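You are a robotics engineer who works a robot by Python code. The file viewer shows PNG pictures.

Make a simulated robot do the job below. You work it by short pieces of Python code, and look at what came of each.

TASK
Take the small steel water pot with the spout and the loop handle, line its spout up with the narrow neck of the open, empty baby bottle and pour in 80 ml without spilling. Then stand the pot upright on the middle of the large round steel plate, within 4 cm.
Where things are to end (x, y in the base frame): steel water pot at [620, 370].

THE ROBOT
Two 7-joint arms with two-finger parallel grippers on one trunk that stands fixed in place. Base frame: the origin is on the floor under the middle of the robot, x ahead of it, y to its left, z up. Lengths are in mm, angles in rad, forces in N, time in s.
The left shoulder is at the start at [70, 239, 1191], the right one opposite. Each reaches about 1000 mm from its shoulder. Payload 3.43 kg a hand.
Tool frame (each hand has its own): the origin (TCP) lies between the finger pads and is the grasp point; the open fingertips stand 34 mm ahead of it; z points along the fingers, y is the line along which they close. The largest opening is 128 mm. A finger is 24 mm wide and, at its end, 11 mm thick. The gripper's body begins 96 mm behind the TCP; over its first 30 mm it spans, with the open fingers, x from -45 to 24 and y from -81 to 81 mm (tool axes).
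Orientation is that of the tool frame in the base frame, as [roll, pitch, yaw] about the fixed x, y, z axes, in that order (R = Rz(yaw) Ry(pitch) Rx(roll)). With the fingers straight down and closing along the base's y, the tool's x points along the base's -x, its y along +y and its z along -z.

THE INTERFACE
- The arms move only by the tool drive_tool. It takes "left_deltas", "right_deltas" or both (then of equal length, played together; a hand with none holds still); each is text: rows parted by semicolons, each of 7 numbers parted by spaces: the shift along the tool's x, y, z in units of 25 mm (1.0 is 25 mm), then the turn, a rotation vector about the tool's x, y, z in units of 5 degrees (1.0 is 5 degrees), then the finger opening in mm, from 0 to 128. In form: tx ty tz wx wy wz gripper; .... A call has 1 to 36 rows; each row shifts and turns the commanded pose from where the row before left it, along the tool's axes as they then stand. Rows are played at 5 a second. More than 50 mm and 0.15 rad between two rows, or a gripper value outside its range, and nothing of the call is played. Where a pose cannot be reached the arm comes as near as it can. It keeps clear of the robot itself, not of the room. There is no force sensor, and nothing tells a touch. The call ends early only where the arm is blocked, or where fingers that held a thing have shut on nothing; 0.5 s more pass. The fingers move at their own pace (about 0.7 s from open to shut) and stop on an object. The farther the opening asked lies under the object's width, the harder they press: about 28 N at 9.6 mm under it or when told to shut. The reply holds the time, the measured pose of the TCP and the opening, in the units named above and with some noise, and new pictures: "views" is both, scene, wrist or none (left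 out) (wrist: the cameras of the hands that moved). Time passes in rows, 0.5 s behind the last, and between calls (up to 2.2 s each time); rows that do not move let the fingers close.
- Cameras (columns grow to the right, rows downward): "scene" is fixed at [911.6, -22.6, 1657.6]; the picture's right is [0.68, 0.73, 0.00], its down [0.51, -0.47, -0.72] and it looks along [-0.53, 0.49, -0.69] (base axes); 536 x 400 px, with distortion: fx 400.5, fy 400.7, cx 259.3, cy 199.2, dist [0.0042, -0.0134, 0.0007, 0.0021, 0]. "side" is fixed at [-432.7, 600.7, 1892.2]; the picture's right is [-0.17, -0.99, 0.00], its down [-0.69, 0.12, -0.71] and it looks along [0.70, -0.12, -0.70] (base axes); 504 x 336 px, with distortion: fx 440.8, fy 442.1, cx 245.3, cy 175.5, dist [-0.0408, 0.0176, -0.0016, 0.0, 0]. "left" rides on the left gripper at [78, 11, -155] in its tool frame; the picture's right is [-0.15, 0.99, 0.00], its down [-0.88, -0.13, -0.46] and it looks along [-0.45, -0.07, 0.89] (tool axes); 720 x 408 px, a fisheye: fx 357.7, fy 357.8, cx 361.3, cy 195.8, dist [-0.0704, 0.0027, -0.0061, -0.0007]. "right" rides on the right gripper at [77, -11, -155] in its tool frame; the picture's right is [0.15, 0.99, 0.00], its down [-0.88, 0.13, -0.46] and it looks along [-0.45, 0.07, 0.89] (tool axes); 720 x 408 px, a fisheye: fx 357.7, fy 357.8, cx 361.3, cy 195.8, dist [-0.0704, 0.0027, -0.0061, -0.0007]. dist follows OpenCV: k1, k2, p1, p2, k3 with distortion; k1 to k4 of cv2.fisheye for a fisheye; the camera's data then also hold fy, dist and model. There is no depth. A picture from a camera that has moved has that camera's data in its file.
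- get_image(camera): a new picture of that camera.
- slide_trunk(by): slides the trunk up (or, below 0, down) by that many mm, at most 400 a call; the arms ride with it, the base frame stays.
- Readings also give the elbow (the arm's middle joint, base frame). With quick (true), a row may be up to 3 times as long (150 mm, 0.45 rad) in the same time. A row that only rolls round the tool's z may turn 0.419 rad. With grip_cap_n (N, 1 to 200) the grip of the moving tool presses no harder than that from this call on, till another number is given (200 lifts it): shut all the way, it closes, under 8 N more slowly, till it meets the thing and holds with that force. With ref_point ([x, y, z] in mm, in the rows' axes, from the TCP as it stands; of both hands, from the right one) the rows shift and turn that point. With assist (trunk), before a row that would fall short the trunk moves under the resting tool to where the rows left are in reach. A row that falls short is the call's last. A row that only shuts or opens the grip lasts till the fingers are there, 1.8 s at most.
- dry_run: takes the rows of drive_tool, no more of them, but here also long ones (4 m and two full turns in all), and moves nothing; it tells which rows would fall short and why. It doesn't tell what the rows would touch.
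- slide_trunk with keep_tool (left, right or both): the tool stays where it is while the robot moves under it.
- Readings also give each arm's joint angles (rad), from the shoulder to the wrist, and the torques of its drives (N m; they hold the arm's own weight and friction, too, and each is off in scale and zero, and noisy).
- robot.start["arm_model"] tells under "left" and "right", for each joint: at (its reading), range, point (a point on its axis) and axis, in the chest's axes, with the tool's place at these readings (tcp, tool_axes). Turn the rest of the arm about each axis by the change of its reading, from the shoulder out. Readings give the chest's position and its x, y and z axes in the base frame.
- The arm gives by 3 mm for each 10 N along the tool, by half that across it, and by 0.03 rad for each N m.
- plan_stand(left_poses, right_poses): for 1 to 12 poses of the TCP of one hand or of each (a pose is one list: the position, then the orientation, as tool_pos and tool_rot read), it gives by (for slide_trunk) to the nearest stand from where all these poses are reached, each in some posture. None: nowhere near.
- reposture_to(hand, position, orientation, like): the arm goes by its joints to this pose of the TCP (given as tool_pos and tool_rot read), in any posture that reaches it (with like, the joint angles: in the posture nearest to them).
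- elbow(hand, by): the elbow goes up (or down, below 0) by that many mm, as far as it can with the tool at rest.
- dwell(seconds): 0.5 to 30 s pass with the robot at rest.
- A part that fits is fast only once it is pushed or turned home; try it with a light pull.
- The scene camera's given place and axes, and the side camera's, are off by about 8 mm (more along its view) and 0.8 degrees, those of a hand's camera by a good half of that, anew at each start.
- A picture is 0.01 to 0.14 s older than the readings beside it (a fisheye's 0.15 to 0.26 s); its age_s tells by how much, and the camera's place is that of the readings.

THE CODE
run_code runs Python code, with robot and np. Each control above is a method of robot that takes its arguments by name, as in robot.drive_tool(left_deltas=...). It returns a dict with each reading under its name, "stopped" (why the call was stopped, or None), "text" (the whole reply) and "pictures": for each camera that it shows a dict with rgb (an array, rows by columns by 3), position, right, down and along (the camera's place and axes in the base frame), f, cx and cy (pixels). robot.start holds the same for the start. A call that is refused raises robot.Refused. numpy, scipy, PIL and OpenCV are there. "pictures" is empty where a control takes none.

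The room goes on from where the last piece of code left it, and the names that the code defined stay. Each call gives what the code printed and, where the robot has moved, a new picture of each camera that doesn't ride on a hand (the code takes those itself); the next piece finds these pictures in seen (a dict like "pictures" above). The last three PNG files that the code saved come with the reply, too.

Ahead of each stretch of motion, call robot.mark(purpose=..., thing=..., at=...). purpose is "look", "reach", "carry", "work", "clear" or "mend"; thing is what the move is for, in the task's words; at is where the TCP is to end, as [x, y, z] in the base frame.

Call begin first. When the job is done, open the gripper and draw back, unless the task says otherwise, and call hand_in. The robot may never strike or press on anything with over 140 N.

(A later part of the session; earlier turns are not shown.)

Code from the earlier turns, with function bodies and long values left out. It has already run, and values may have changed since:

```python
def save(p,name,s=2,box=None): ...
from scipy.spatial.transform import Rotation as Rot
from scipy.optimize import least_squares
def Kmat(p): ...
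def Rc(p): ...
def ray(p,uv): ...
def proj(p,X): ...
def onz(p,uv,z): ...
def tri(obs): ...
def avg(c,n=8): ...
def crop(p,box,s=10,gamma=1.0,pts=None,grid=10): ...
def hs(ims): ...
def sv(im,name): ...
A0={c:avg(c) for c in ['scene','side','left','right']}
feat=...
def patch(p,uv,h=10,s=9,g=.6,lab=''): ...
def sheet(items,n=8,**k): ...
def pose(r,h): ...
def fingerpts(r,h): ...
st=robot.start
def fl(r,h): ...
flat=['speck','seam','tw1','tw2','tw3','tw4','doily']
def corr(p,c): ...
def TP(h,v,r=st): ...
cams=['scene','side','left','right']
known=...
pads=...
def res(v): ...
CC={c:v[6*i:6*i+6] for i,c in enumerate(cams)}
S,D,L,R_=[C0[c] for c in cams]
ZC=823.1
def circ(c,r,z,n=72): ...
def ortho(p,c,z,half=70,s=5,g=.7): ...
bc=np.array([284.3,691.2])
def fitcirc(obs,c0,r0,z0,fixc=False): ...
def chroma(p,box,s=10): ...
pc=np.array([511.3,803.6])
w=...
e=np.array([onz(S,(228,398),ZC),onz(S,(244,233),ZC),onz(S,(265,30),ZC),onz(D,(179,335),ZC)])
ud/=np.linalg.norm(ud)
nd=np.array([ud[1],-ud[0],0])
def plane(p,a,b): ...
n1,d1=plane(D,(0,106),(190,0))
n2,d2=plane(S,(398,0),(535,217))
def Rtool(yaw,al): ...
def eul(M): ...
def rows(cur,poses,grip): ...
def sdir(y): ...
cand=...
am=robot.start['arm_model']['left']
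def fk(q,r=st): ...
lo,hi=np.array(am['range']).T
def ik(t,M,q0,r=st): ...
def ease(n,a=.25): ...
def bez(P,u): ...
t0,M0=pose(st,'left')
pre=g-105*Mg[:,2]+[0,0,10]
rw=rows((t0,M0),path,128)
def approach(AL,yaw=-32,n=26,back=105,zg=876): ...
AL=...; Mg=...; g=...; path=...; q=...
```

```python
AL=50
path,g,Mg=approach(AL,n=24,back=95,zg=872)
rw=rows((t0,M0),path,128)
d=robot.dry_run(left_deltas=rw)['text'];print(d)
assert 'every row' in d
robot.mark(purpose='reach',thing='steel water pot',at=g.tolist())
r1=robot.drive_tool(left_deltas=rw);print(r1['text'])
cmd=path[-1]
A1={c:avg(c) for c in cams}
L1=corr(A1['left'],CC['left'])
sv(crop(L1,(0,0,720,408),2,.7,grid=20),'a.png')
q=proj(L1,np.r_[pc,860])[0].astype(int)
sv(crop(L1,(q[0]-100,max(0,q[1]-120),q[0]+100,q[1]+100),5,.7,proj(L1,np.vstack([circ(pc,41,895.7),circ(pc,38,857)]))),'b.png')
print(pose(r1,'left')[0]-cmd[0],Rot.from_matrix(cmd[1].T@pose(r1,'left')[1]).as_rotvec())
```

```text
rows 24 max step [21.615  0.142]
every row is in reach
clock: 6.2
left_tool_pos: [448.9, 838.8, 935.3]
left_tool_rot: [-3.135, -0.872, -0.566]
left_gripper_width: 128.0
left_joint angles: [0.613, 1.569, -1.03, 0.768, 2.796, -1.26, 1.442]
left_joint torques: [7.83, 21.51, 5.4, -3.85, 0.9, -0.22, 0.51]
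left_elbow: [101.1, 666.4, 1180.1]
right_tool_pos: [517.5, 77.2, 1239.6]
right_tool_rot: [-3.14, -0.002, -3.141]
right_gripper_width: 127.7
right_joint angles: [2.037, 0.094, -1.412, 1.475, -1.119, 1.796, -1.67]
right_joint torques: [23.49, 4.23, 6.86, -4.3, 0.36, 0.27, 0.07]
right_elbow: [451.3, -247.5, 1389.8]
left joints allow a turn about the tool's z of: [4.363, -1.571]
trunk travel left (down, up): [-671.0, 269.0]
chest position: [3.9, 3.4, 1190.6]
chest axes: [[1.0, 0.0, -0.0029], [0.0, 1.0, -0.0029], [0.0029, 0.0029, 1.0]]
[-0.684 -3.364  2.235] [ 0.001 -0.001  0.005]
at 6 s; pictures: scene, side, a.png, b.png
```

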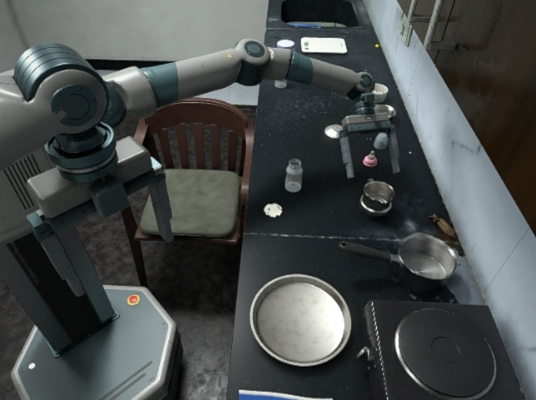

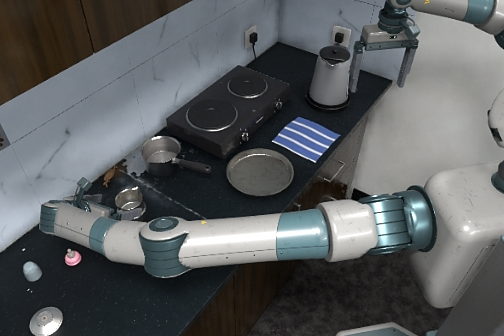

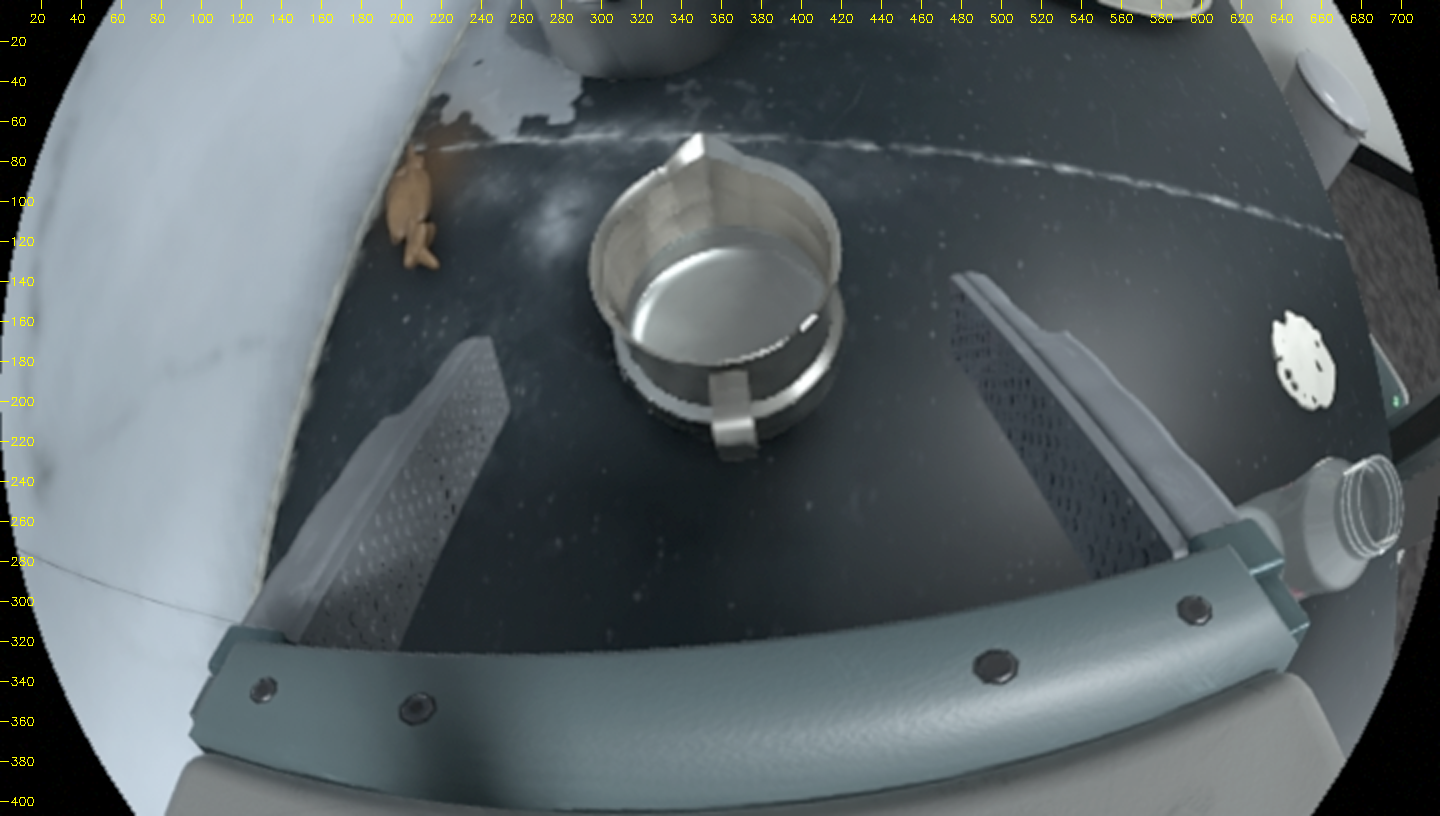

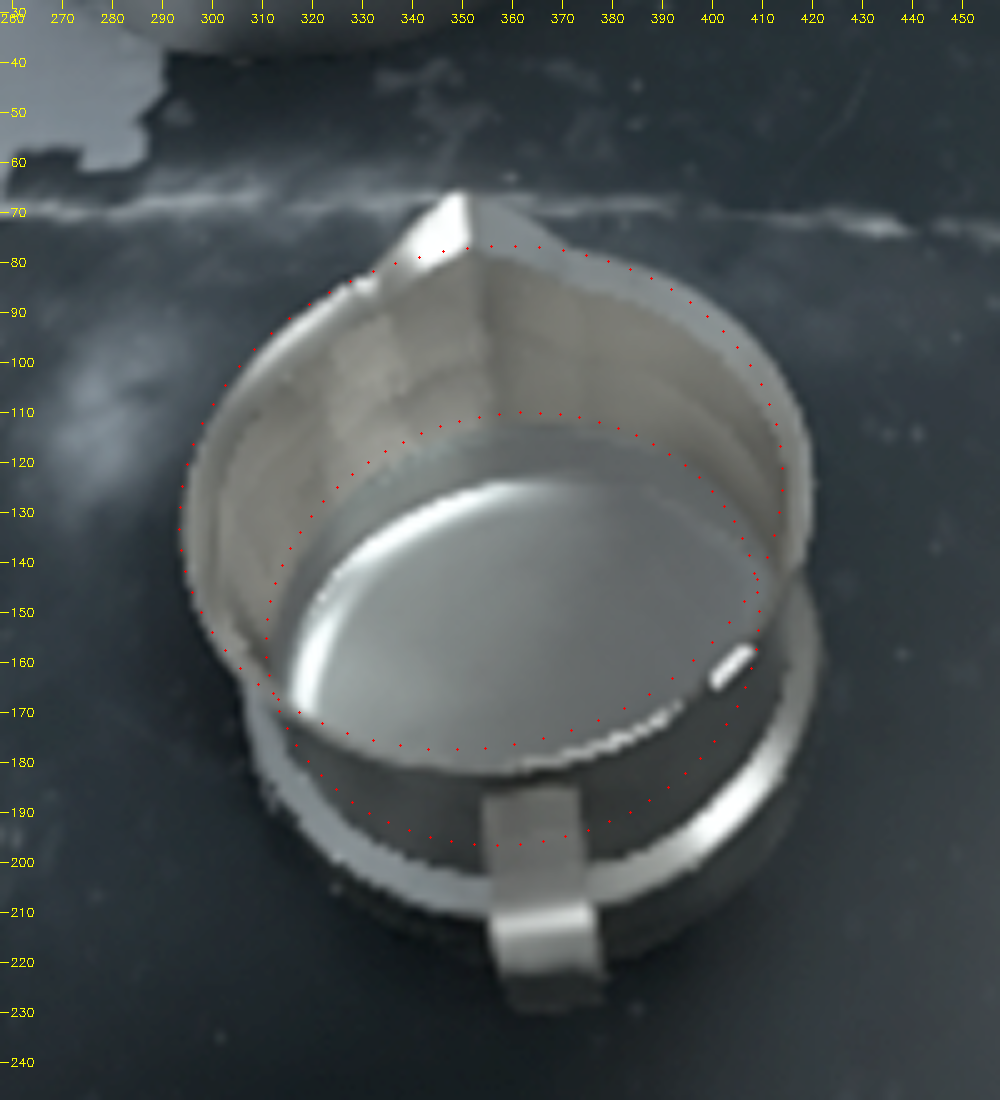

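```python
S1=corr(A1['scene'],CC['scene']);D1=corr(A1['side'],CC['side']);R1=corr(A1['right'],CC['right'])
sv(hs([crop(L1,(610,215,715,310),8,.7),crop(L1,(625,145,680,215),8,.7)]),'a.png')
sv(hs([crop(L1,(285,60,430,235),6,.45),chroma(L1,(285,60,430,235),6)]),'b.png')
sv(hs([crop(S1,(335,140,410,220),10,.6,proj(S1,fingerpts(r1,'left'))),crop(R1,(640,90,720,195),8,.6,proj(R1,fingerpts(r1,'left')))]),'c.png')
```

```text
at 6 s; pictures: a.png, b.png, c.png
```

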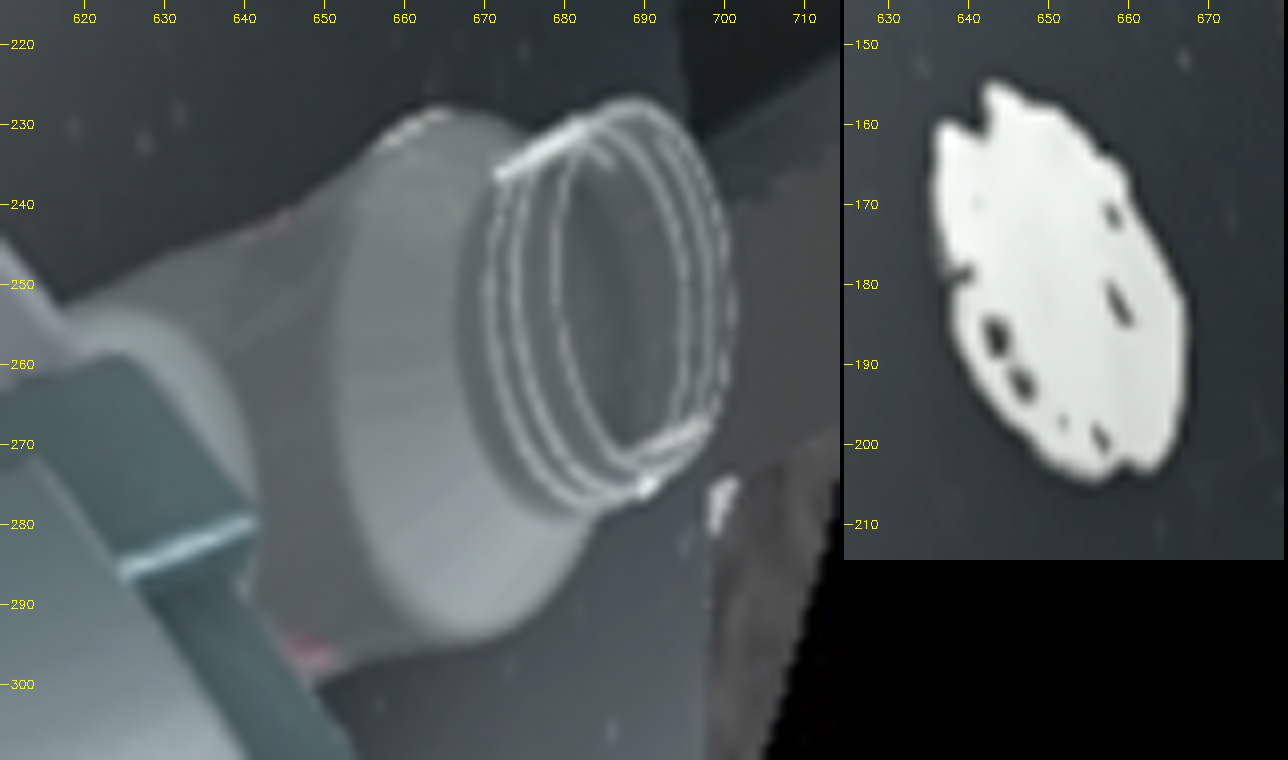

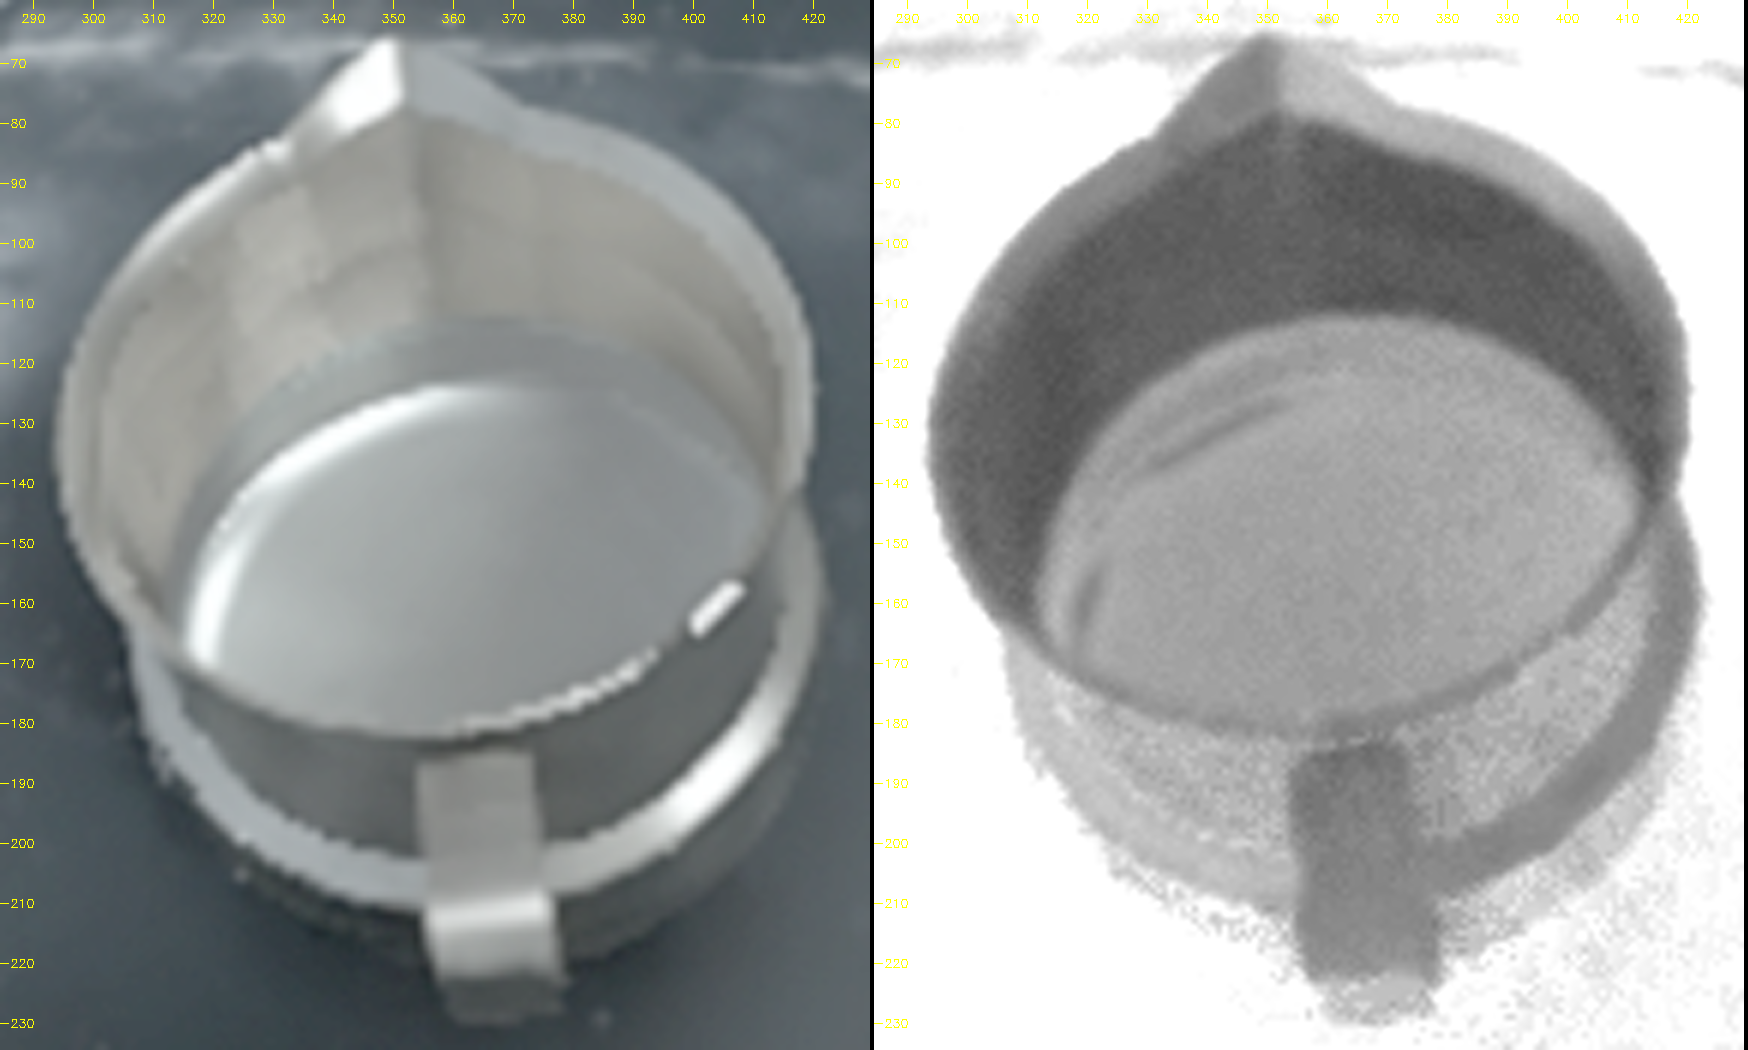

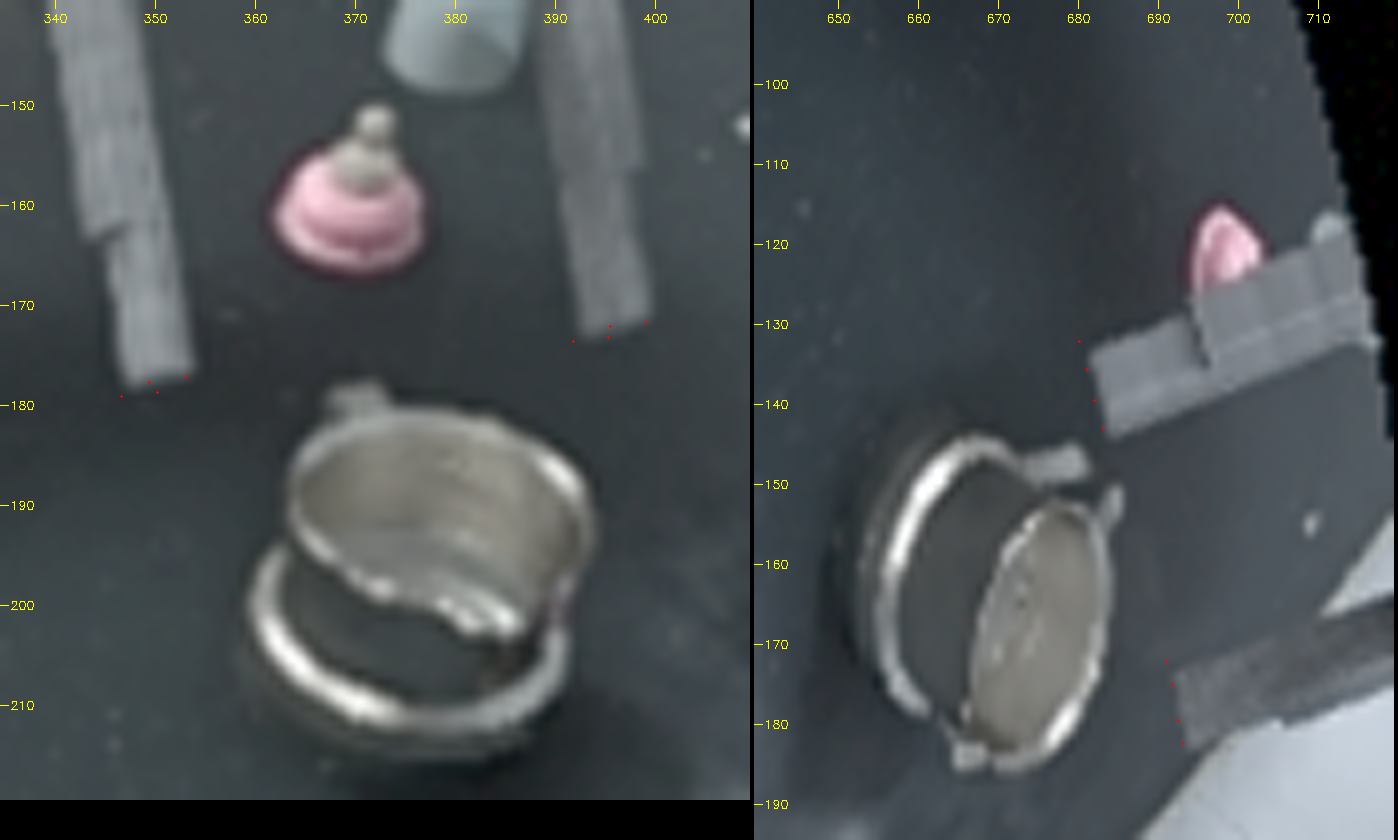

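```python
V={'scene':(A0['scene'],'scene'),'side':(A0['side'],'side'),'left':(A0['left'],'left'),'right':(A0['right'],'right'),'L1':(A1['left'],'left'),'R1':(A1['right'],'right')}
F={k:dict(v) for k,v in feat.items() if k not in('btop','hend','bbase')}
F['doily']['L1']=(651.8,179.8); F['seam']['L1']=(670.5,118.5)
F['spout']={'scene':(385.3,202.8),'side':(137,186.3),'right':(664.7,184.8),'L1':(350,66)}
F['hend']={'scene':(370,178.5),'side':(117.5,215),'left':(520,83.5),'right':(684.8,150.8),'L1':(366,211.5)}
KN=[(c,TPr,h,xy,uv) for (c,h,xy,uv),TPr in zip(known,[st]*6)]+[('scene',r1,'left',(12,69.5),(350.5,177.5)),('scene',r1,'left',(12,-69.5),(396,172.3)),('R1',r1,'left',(12,64),(683.7,144)),('R1',r1,'left',(-12,-64),(691.5,174))]
CI={
('pot','rim',42.5,894):{'L1':[(294,135),(297,117),(307,100),(320,89),(385,80.5),(400,88.5),(412,101),(419,116),(420,130),(404,161.5),(385,175),(365,181),(345,182),(327,176.5),(305,160),(297,148)],
 'left':[(476.5,120),(480.5,107),(489.7,97.7),(503,93),(516,97.3),(525.3,108),(528.5,120),(524.7,134.5),(517.5,142.8),(506,147.8)]},
('pot','flare',38.5,890):{'L1':[(300.5,135),(303,120),(311,104),(322,93.5),(372,84),(385,87),(400,95),(410,107),(415,125)]},
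('pot','water',38,856):{'L1':[(312.3,155),(316,140),(325,127.5),(340,117),(365,112),(380,113.7),(395,120.5),(406,131),(411,139)],'left':[(510,97),(513.5,104),(515.5,113),(513.5,123),(508,131),(500,136)],'scene':[(368,192.3),(374,191.5),(380,192.7),(385,195.5),(388,198)],'side':[(120,204),(124,200),(130,198),(135,198),(139,199.3)]},
('pot','shin',39,855):{'L1':[(314.5,175),(320,185),(330,194.5),(342,200.5),(353,202.5),(377,200.5),(390,194.5),(402,185),(411,172),(414.3,158)],'left':[(470,113),(472.5,102),(479,94),(487,89.7),(497,89)]},
('pot','shout',45,851):{'L1':[(306.5,168),(309,181),(317,194),(328,203.5),(342,209.3),(354,211),(378,208.5),(392,203),(405,193),(416,179),(421.5,162),(420.5,150)],'left':[(465.5,112),(468,100),(475,91),(484,85.7),(494,84.7),(468,125)],'scene':[(359.6,200),(363,207.5),(370,211.5),(380,212.3),(387,210.3),(391.3,203)],'side':[(125,219.2),(132,219.3),(140,216.3),(145,210.5)]},
('pot','bot',44,828):{'L1':[(330,211),(345,218),(381,219),(395,212.5),(407,202),(415,189)],'left':[(461.5,110),(465,98),(472,88.5),(485,82.5)],'scene':[(378,215.6),(384,214.7)],'side':[(133,223.3),(141,220.5)],'right':[(651.8,160),(653,150),(660,141.5)]},
('pot','hl',37,838):{'L1':[(318,165),(319.5,153),(326,141),(338,131.5),(355,126),(366,125)],'left':[(511,113),(508,123),(501,130.5),(490,134),(485,134)],'side':[(122,206.5),(126,203),(131,202),(136,202)]},
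('bot','rim',17,926):{'L1':[(689,227.5),(695,232),(699.5,243),(701,254),(699.5,264),(688,271.5),(682.5,265),(679.3,254),(679,243),(681.5,233)],'scene':[(294.5,158.3),(300.3,162),(288.9,162)],'side':[(168,243.7),(173,246),(162.5,248)],'right':[(684.9,65),(682.5,57.5),(683.5,71.5)]},
('bot','neck',17.5,910):{'L1':[(667,250),(667,260),(670,271),(675,277.5),(681,279.3)],'scene':[(294.3,168.7)],'side':[(168.5,256.8)],'right':[(673.8,62)]},
('bot','sh',24,895):{'L1':[(654,240),(651.5,252),(651.3,264),(654,279),(660,290.5),(668,294.3)],'scene':[(293.5,174),(285.5,169),(302.3,169.5)],'side':[(169,262.5),(160.3,256),(178.6,254.5)],'right':[(668.5,60),(674,72.5),(671,49.6)]},
('bot','base',24.5,826):{'L1':[(622,253.3),(629,255.3),(636,262),(640.5,272)],'scene':[(292.6,191.7),(284.5,186.5),(300.8,186.7),(292.6,181.3)],'side':[(172,276.6),(163,270),(181,268),(172,262.2)],'right':[(649,54),(660.5,56),(653,44.3),(656,66)]},
}
def circres(p,c,r,z,uv):
    uv=np.array(uv,float);X=np.atleast_2d(onz(p,uv,z));a=np.arctan2(X[:,1]-c[1],X[:,0]-c[0])
    def P(a):return proj(p,np.c_[c[0]+r*np.cos(a),c[1]+r*np.sin(a),np.full(len(a),z)])
    q=P(a);t=P(a+.01)-P(a-.01);t/=np.linalg.norm(t,axis=1)[:,None];e=uv-q
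    return t[:,0]*e[:,1]-t[:,1]*e[:,0]
def BA(verbose=True):
    names=list(F);cn=list(CI);hv=[k for k in V if V[k][1] in('left','right')]
    X0=np.array([tri([(corr(V[c][0],CC[V[c][1]]),uv) for c,uv in F[n].items()])[0] for n in names])
    v0=np.r_[np.concatenate([CC[c] for c in cams]),823,33,29,pc,bc,np.zeros(6*len(hv)),np.array([k[2:] for k in cn]).ravel(),X0.ravel()]
    i1=31+6*len(hv);i2=i1+2*len(cn)
    def un(v):
        cc={c:v[6*i:6*i+6] for i,c in enumerate(cams)}
        C={k:corr(p,cc[c]+(v[31+6*hv.index(k):37+6*hv.index(k)] if k in hv else 0)) for k,(p,c) in V.items()}
        return cc,C
    def res(v,show=False):
        cc,C=un(v);zc,zt,zp=v[24:27];cen={'pot':v[27:29],'bot':v[29:31]};r=[]
        for n,x in zip(names,v[i2:].reshape(-1,3)):
            e=[(proj(C[c],x)[0]-uv) for c,uv in F[n].items()]
            if show:print(n,x.round(1),np.ravel(e).round(1))
            r+=list(np.ravel(e)/.5)
            if n in flat: r.append((x[2]-zc-(2 if n[:2]=='tw' else 0))/(1.5 if n[:2]=='tw' else .7))
        for k,(rr,z) in zip(cn,v[i1:i2].reshape(-1,2)):
            e=np.concatenate([circres(C[c],cen[k[0]],rr,z,uv) for c,uv in CI[k].items()])
            if show:print(k[:2],'r %.1f z %.1f h %.1f rms %.2f'%(rr,z,z-zc,e.std()))
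            r+=list(e/.5)
        for c,rd,h,xy,uv in KN: r+=list((proj(C[c],TP(h,[*xy,zt],rd))[0]-uv)/.8)
        for h,xy,uv in pads: r+=list((proj(C[h],TP(h,[*xy,zp]))[0]-uv)/1.5)
        r+=[(zt-34)/3,(zp-30)/5]
        for i,c in enumerate(cams):
            k=1 if i<2 else .55
            r+=list(v[6*i:6*i+3]/(np.array([5,5,8])*k))+list(v[6*i+3:6*i+6]/(.009*k))
        r+=list((v[31:i1].reshape(-1,6)/[.4,.4,.4,.0015,.0015,.0015]).ravel())
        return np.array(r)
    so=least_squares(res,v0,x_scale='jac');v=so.x;sd=np.sqrt(np.diag(np.linalg.pinv(so.jac.T@so.jac)))
    res(v,verbose);print(so.cost,len(so.fun)-len(v),v[24:31],sd[24:31]);print(sd[i1:i2].round(1))
    cc,C=un(v)
    for c in cams: print(c,cc[c][:3],np.degrees(cc[c][3:]))
    return cc,C,v[24],v[27:29],v[29:31],dict(zip(names,v[i2:].reshape(-1,3))),{k[:2]:x for k,x in zip(cn,v[i1:i2].reshape(-1,2))}
CC,CV,ZC,pc,bc,PT,CR=BA()
for n in('spout','hend'):
    d=PT[n][:2]-pc;print(n,np.linalg.norm(d),np.degrees(np.arctan2(d[1],d[0])))
```

```text
speck [ 425.9 1123.9  823.6] [-0.3  0.   0.1  0.3  0.2  0.3 -0.   0. ]
seam [326.2 451.3 823.4] [-0.3  0.4 -0.1 -0.7 -0.1 -0.2  0.3  0.1 -0.   0.2]
hole [580.6 553.8 918.8] [ 0.  -0.4  0.1  0.2 -0.4 -0.3]
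teat [367.6 973.7 868. ] [-0.2 -0.  -0.2 -0.1 -0.1 -0.1 -0.2  0.3]
tw1 [640.5 169.5 823.5] [-0.1 -0.1 -0.1 -0.  -0.6  0.2  0.3  0.2]
tw2 [777.7 300.2 824.3] [-0.4  0.2 -0.5  0.2  0.2  0.2]
tw3 [905.6 163.3 825.7] [-0.1  0.1 -0.   0. ]
tw4 [766.6  34.  825.4] [0.3 0.  0.1 0.1]
doily [314.1 574.8 824.4] [-0.2  0.2  0.3 -0.1  0.1 -0.5 -0.6  0.2]
spout [553.7 774.8 898. ] [ 0.5 -0.3  0.6  0.4 -0.1 -0.2 -0.1 -0.1]
hend [457.9 834.4 890.9] [-0.1 -0.3  0.3 -1.  -0.2  1.3  0.   0.1  0.3  0.6]
('pot', 'rim') r 42.0 z 896.8 h 73.2 rms 0.59
('pot', 'flare') r 38.7 z 894.2 h 70.6 rms 0.70
('pot', 'water') r 38.7 z 857.0 h 33.5 rms 0.31
('pot', 'shin') r 39.5 z 855.0 h 31.5 rms 0.24
('pot', 'shout') r 44.9 z 851.6 h 28.0 rms 0.46
('pot', 'bot') r 45.9 z 834.5 h 11.0 rms 0.69
('pot', 'hl') r 38.4 z 839.5 h 16.0 rms 0.66
('bot', 'rim') r 16.0 z 926.2 h 102.6 rms 0.30
('bot', 'neck') r 16.7 z 911.4 h 87.8 rms 0.21
('bot', 'sh') r 25.1 z 899.5 h 75.9 rms 0.41
('bot', 'base') r 24.7 z 827.1 h 3.6 rms 0.27
123.83865911165462 254 [823.558  32.48   29.933 509.074 803.038 282.302 690.941] [1.527 1.464 1.419 0.84  0.654 0.865 0.758]
[0.2 1.4 0.3 1.5 0.4 1.6 0.2 1.6 0.2 1.5 0.4 1.8 0.6 1.8 0.2 1.4 0.4 1.5 0.4 1.5 0.4 1.5]
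scene [ 2.661 -9.882 -2.148] [ 0.274 -0.393 -0.471]
side [-4.168 -0.801  1.24 ] [-0.487  0.167  0.177]
left [-0.236 -2.355  7.497] [ 0.004  0.45  -0.49 ]
right [ 1.619 -1.425 -0.412] [ 0.379  0.051 -0.359]
spout 52.82476520428292 -32.25656764959095
hend 59.96268207780062 148.51314246272668
at 6 s; pictures: none, as the robot has not moved
```

```python
def stretch(p,lo_,hi_):
    g=p['rgb'].astype(float); return {'rgb':np.clip((g-lo_)/(hi_-lo_)*255,0,255).astype(np.uint8)}
Lx=avg('left',24);Sx=avg('scene',24);Rx=avg('right',24);Dx=avg('side',24)
print(Lx['rgb'][118,380],Lx['rgb'][150,370],Lx['rgb'][212,390])
sv(hs([crop(stretch(Lx,70,150),(295,90,425,190),6),crop(stretch(Lx,10,70),(295,140,430,235),6)]),'a.png')
sv(hs([crop(stretch(Sx,5,70),(352,175,400,222),11),crop(stretch(A0['side'],10,90),(107,182,155,229),11),crop(stretch(Rx,5,70),(643,137,691,190),11)]),'b.png')
def sideview(p,c,r=60,z0=815,z1=905,s=5):
    d=np.r_[c,0]-p['position'];d[2]=0;d/=np.linalg.norm(d);return d
prof=[(42,896.8),(39.5,855),(45,851.6),(46.5,846),(46.5,835),(44,827),(40,823.6)]
ims=[]
for im,k,box,s in((stretch(Sx,5,70),'scene',(352,175,400,222),11),(stretch(Rx,5,70),'right',(643,137,691,190),11),(stretch(Lx,10,70),'L1',(295,120,430,235),4)):
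    ims.append(crop(im,box,s,1,proj(CV[k],np.vstack([circ(pc,r,z,60) for r,z in prof[2:]]))))
sv(hs(ims),'c.png')
```

```text
[62 66 66] [76 81 81] [13 16 17]
at 6 s; pictures: a.png, b.png, c.png
```

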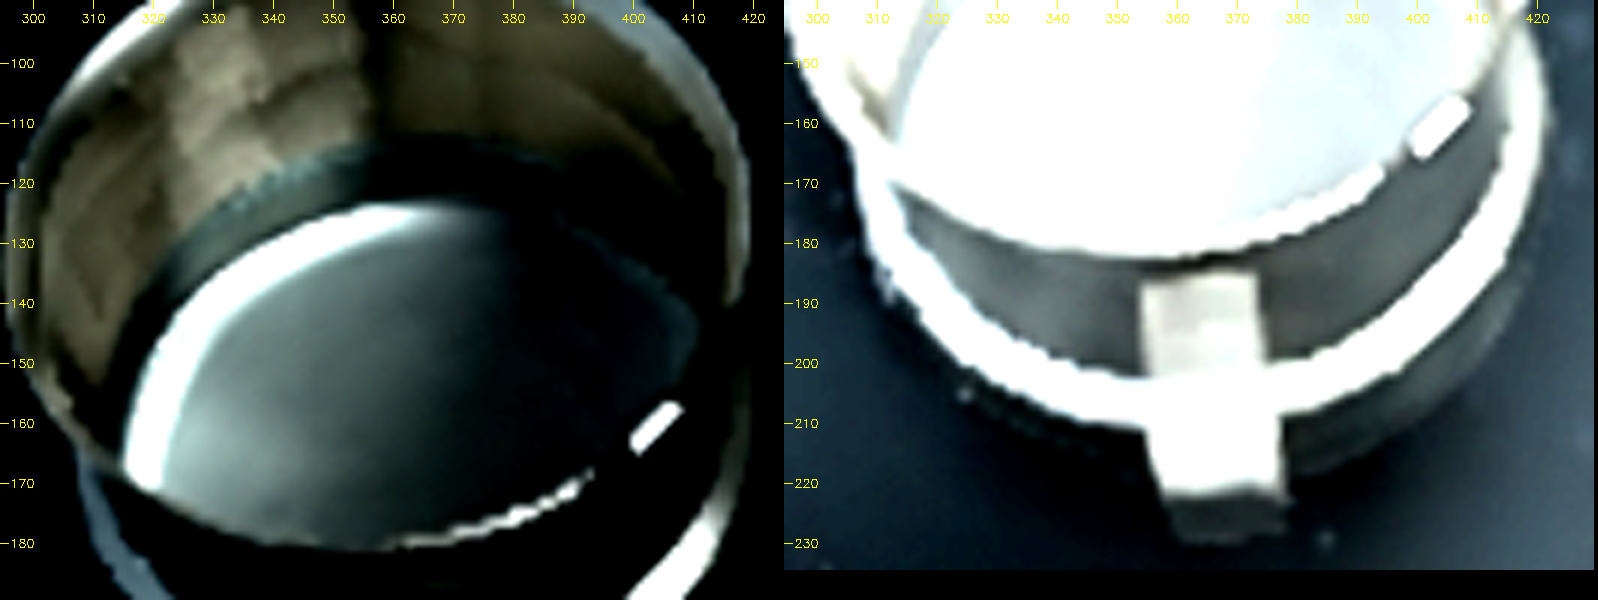

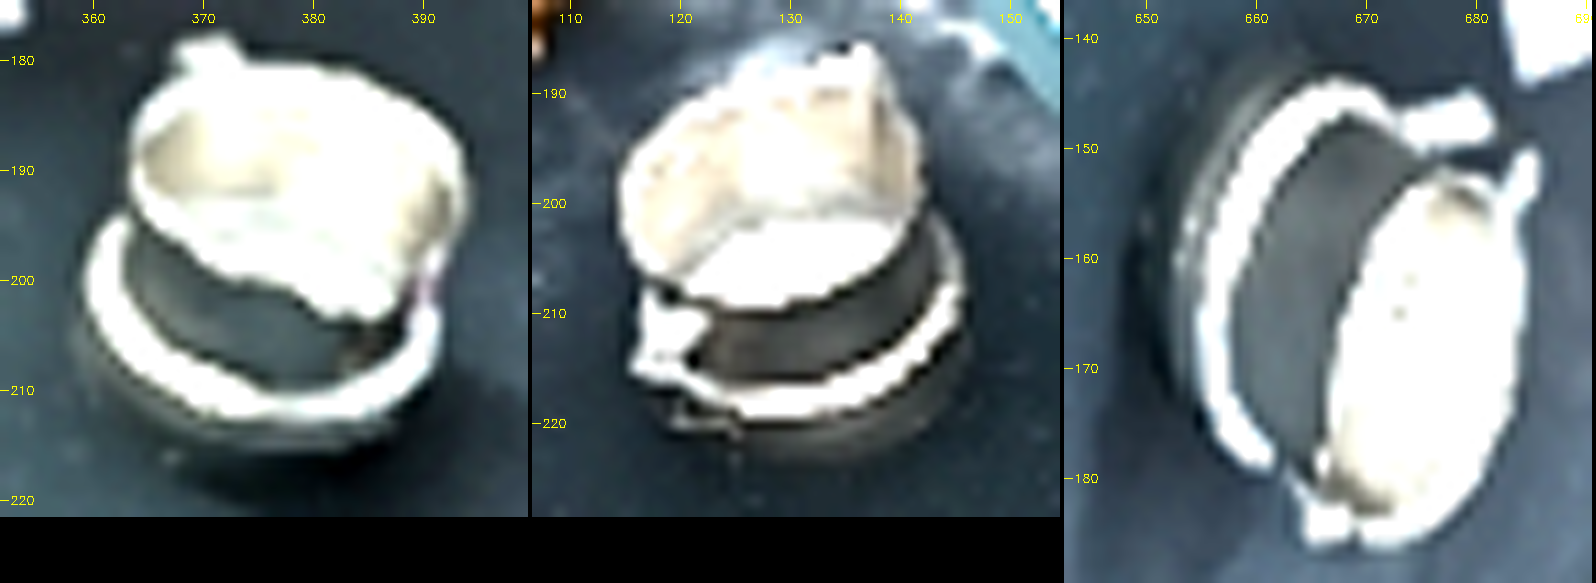

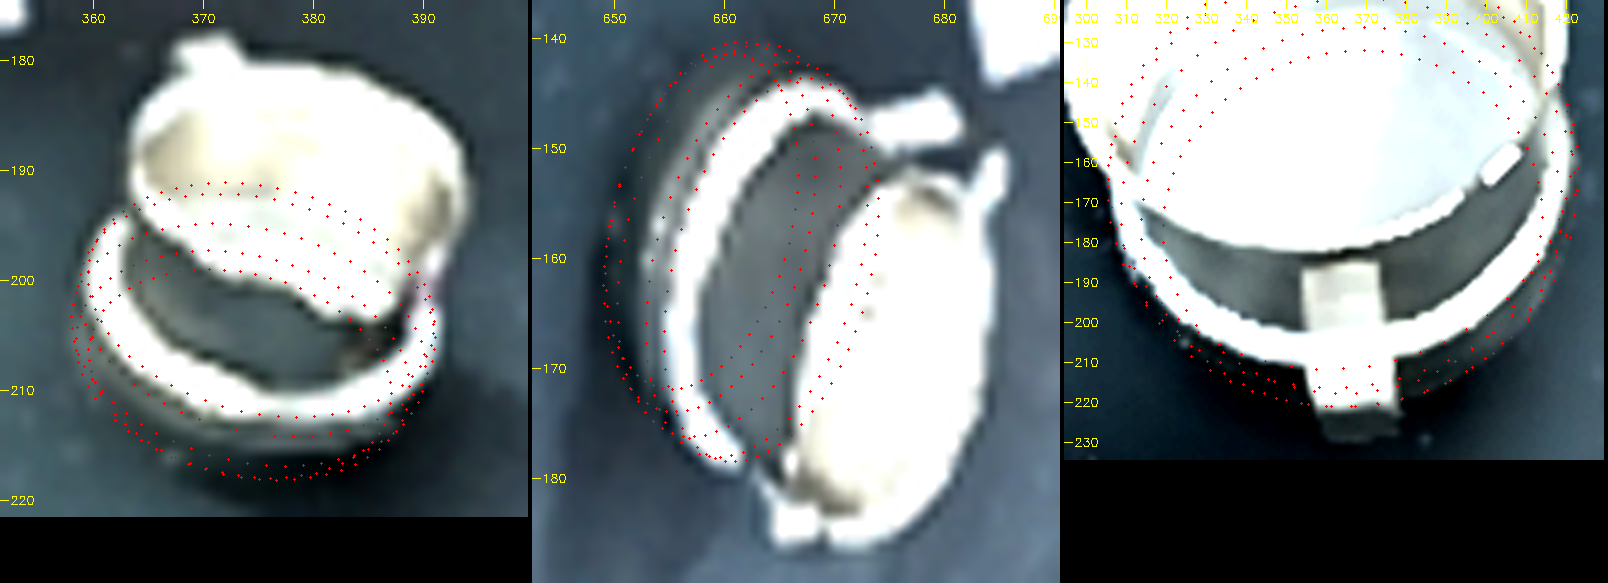

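```python
print(robot.get_image(camera='left').keys())
YAW=-32.0
Mg=Rtool(YAW,50); g=np.r_[pc,851.5]-13*Mg[:,2]
cur=pose(r1,'left')
def interp(a,b,u):
    w=Rot.from_matrix(a[1].T@b[1]).as_rotvec()
    return a[0]+(b[0]-a[0])*u,a[1]@Rot.from_rotvec(w*u).as_matrix()
path=[interp(cur,(g,Mg),u) for u in ease(10,.4)]
rw=rows(cur,path,np.linspace(128,114,10))
d=robot.dry_run(left_deltas=rw)['text'];print(d,g)
assert 'every row' in d
robot.mark(purpose='reach',thing='steel water pot',at=g.tolist())
r2=robot.drive_tool(left_deltas=rw,views='wrist');print(r2['text'])
t,M=pose(r2,'left');p=r2['pictures']['left']
camT=M.T@(p['position']-t);camR=M.T@Rc(p);print(camT,camR)
def toolof(p):
    M=Rc(p)@camR.T;return p['position']-M@camT,M
A2={c:avg(c) for c in cams}
L2=corr(A2['left'],CC['left'])
t,M=toolof(A2['left']);print(t-g,Rot.from_matrix(Mg.T@M).as_rotvec())
sv(crop(L2,(160,0,580,340),3,.7,proj(L2,np.vstack([circ(pc,*CR[('pot',k)]) for k in('rim','water','shout')]+[PT['spout']])),grid=20),'a.png')
```

```text
dict_keys(['stopped', 'text', 'taken', 'pictures'])
rows 10 max step [14.927  0.001]
every row is in reach [500.628 808.315 859.856]
clock: 8.9
left_tool_pos: [500.6, 809.4, 859.5]
left_tool_rot: [3.137, -0.874, -0.558]
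left_gripper_width: 114.2
left_joint angles: [0.548, 1.401, -0.895, 0.712, 2.676, -1.18, 1.454]
left_joint torques: [11.81, 20.99, 5.2, -1.94, 0.87, -0.21, 0.46]
left_elbow: [139.5, 656.8, 1121.4]
right_tool_pos: [517.7, 77.3, 1239.5]
right_tool_rot: [-3.14, -0.002, 3.141]
right_gripper_width: 127.7
right_joint angles: [2.037, 0.094, -1.412, 1.475, -1.117, 1.796, -1.669]
right_joint torques: [23.55, 3.99, 6.97, -4.03, 0.38, 0.27, 0.1]
right_elbow: [451.0, -248.4, 1390.3]
left joints allow a turn about the tool's z of: [4.538, -1.571]
trunk travel left (down, up): [-671.0, 269.0]
chest position: [4.3, 3.4, 1190.6]
chest axes: [[1.0, 0.0, -0.0032], [0.0, 1.0, -0.0029], [0.0032, 0.0029, 1.0]]
[  77.806   10.639 -155.977] [[-0.146 -0.881 -0.45 ]
 [ 0.989 -0.129 -0.069]
 [ 0.003 -0.455  0.891]]
[-0.028  1.085 -0.356] [-0.004  0.001 -0.   ]
at 9 s; pictures: scene, side, a.png
```

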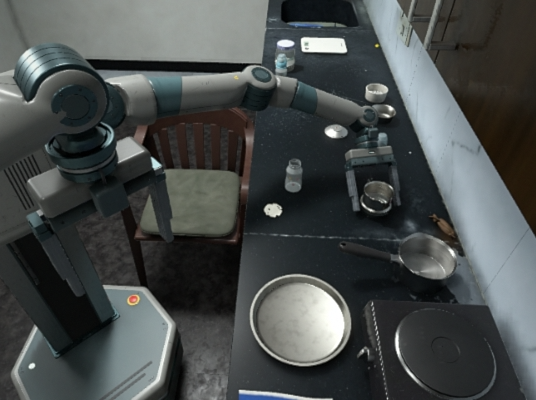

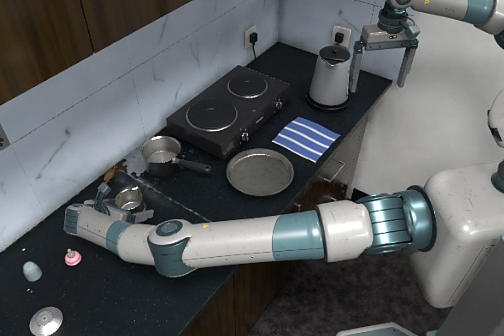

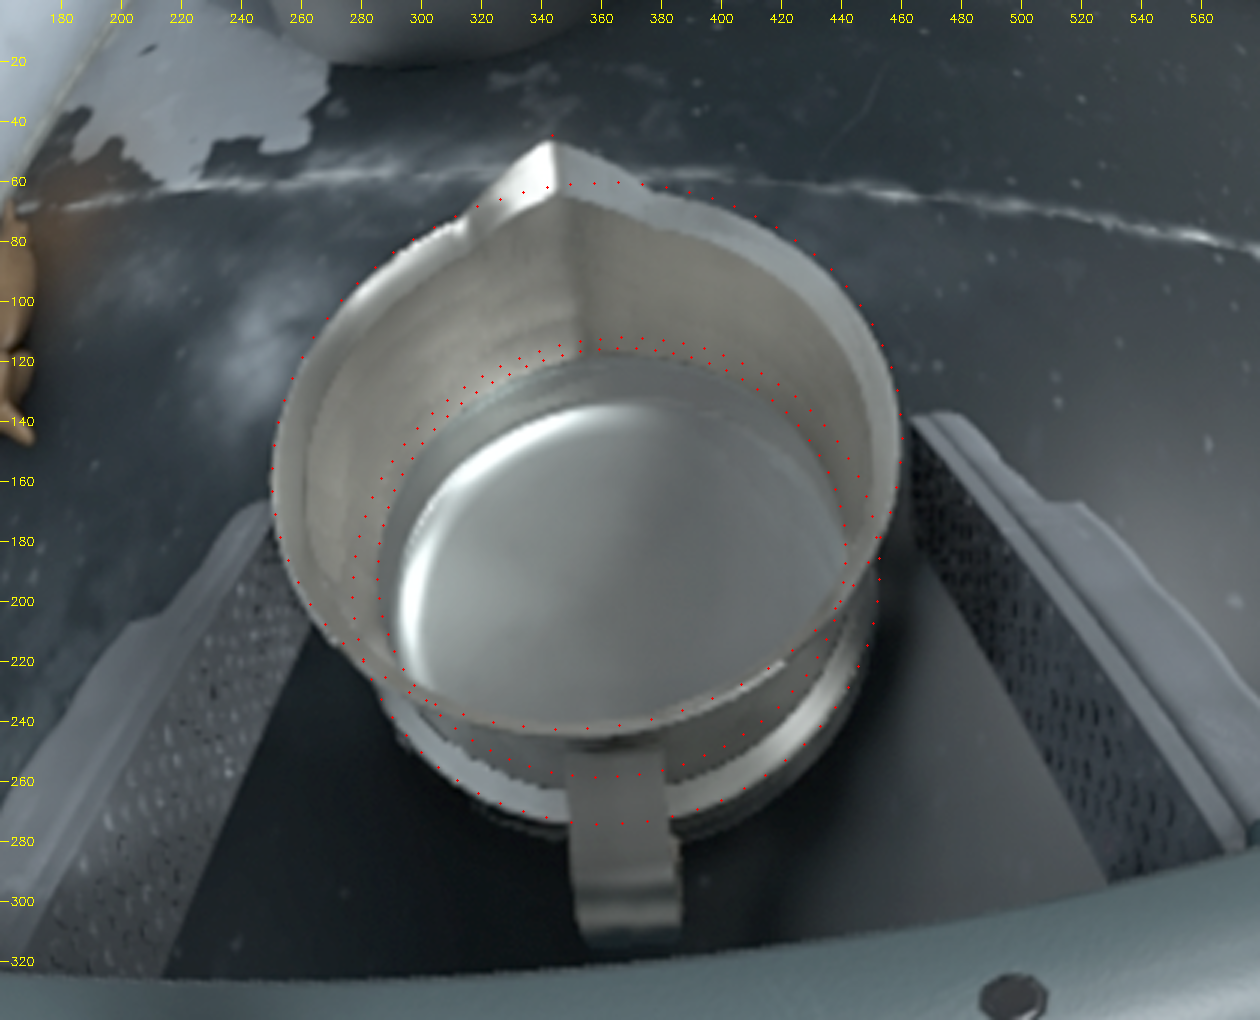

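```python
cur=pose(r2,'left')
path=[interp(cur,(g+[-.4,.4,0],Mg),u) for u in (.5,1,1,1,1)]
r3=robot.drive_tool(left_deltas=rows(cur,path,[103,95,89,82,72]));print(r3['text'])
A3={c:avg(c) for c in cams}
L3=corr(A3['left'],CC['left'])
sv(crop(L3,(160,0,580,340),3,.7,proj(L3,np.vstack([circ(pc,*CR[('pot',k)]) for k in('rim','water','shout')]+[PT['spout']])),grid=20),'a.png')
sv(hs([crop(A3['scene'],(345,160,410,225),11,.6),crop(A3['right'],(640,120,715,195),10,.6)]),'b.png')
```

```text
rows 5 max step [0.428 0.002]
clock: 10.5
left_tool_pos: [501.8, 809.5, 858.9]
left_tool_rot: [3.137, -0.875, -0.549]
left_gripper_width: 91.6
left_joint angles: [0.536, 1.41, -0.894, 0.731, 2.688, -1.164, 1.459]
left_joint torques: [12.76, 21.88, 5.58, -2.36, 1.0, -0.25, 0.55]
left_elbow: [131.7, 656.4, 1121.4]
right_tool_pos: [517.7, 77.4, 1239.5]
right_tool_rot: [-3.14, -0.002, -3.141]
right_gripper_width: 127.7
right_joint angles: [2.037, 0.094, -1.412, 1.475, -1.117, 1.796, -1.669]
right_joint torques: [23.91, 4.37, 7.11, -4.1, 0.36, 0.25, 0.08]
right_elbow: [451.0, -248.4, 1390.3]
left joints allow a turn about the tool's z of: [4.538, -1.571]
trunk travel left (down, up): [-671.0, 269.0]
chest position: [4.3, 3.5, 1190.5]
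chest axes: [[1.0, 0.0, -0.0032], [0.0, 1.0, -0.003], [0.0032, 0.003, 1.0]]
at 11 s; pictures: scene, side, a.png, b.png
```

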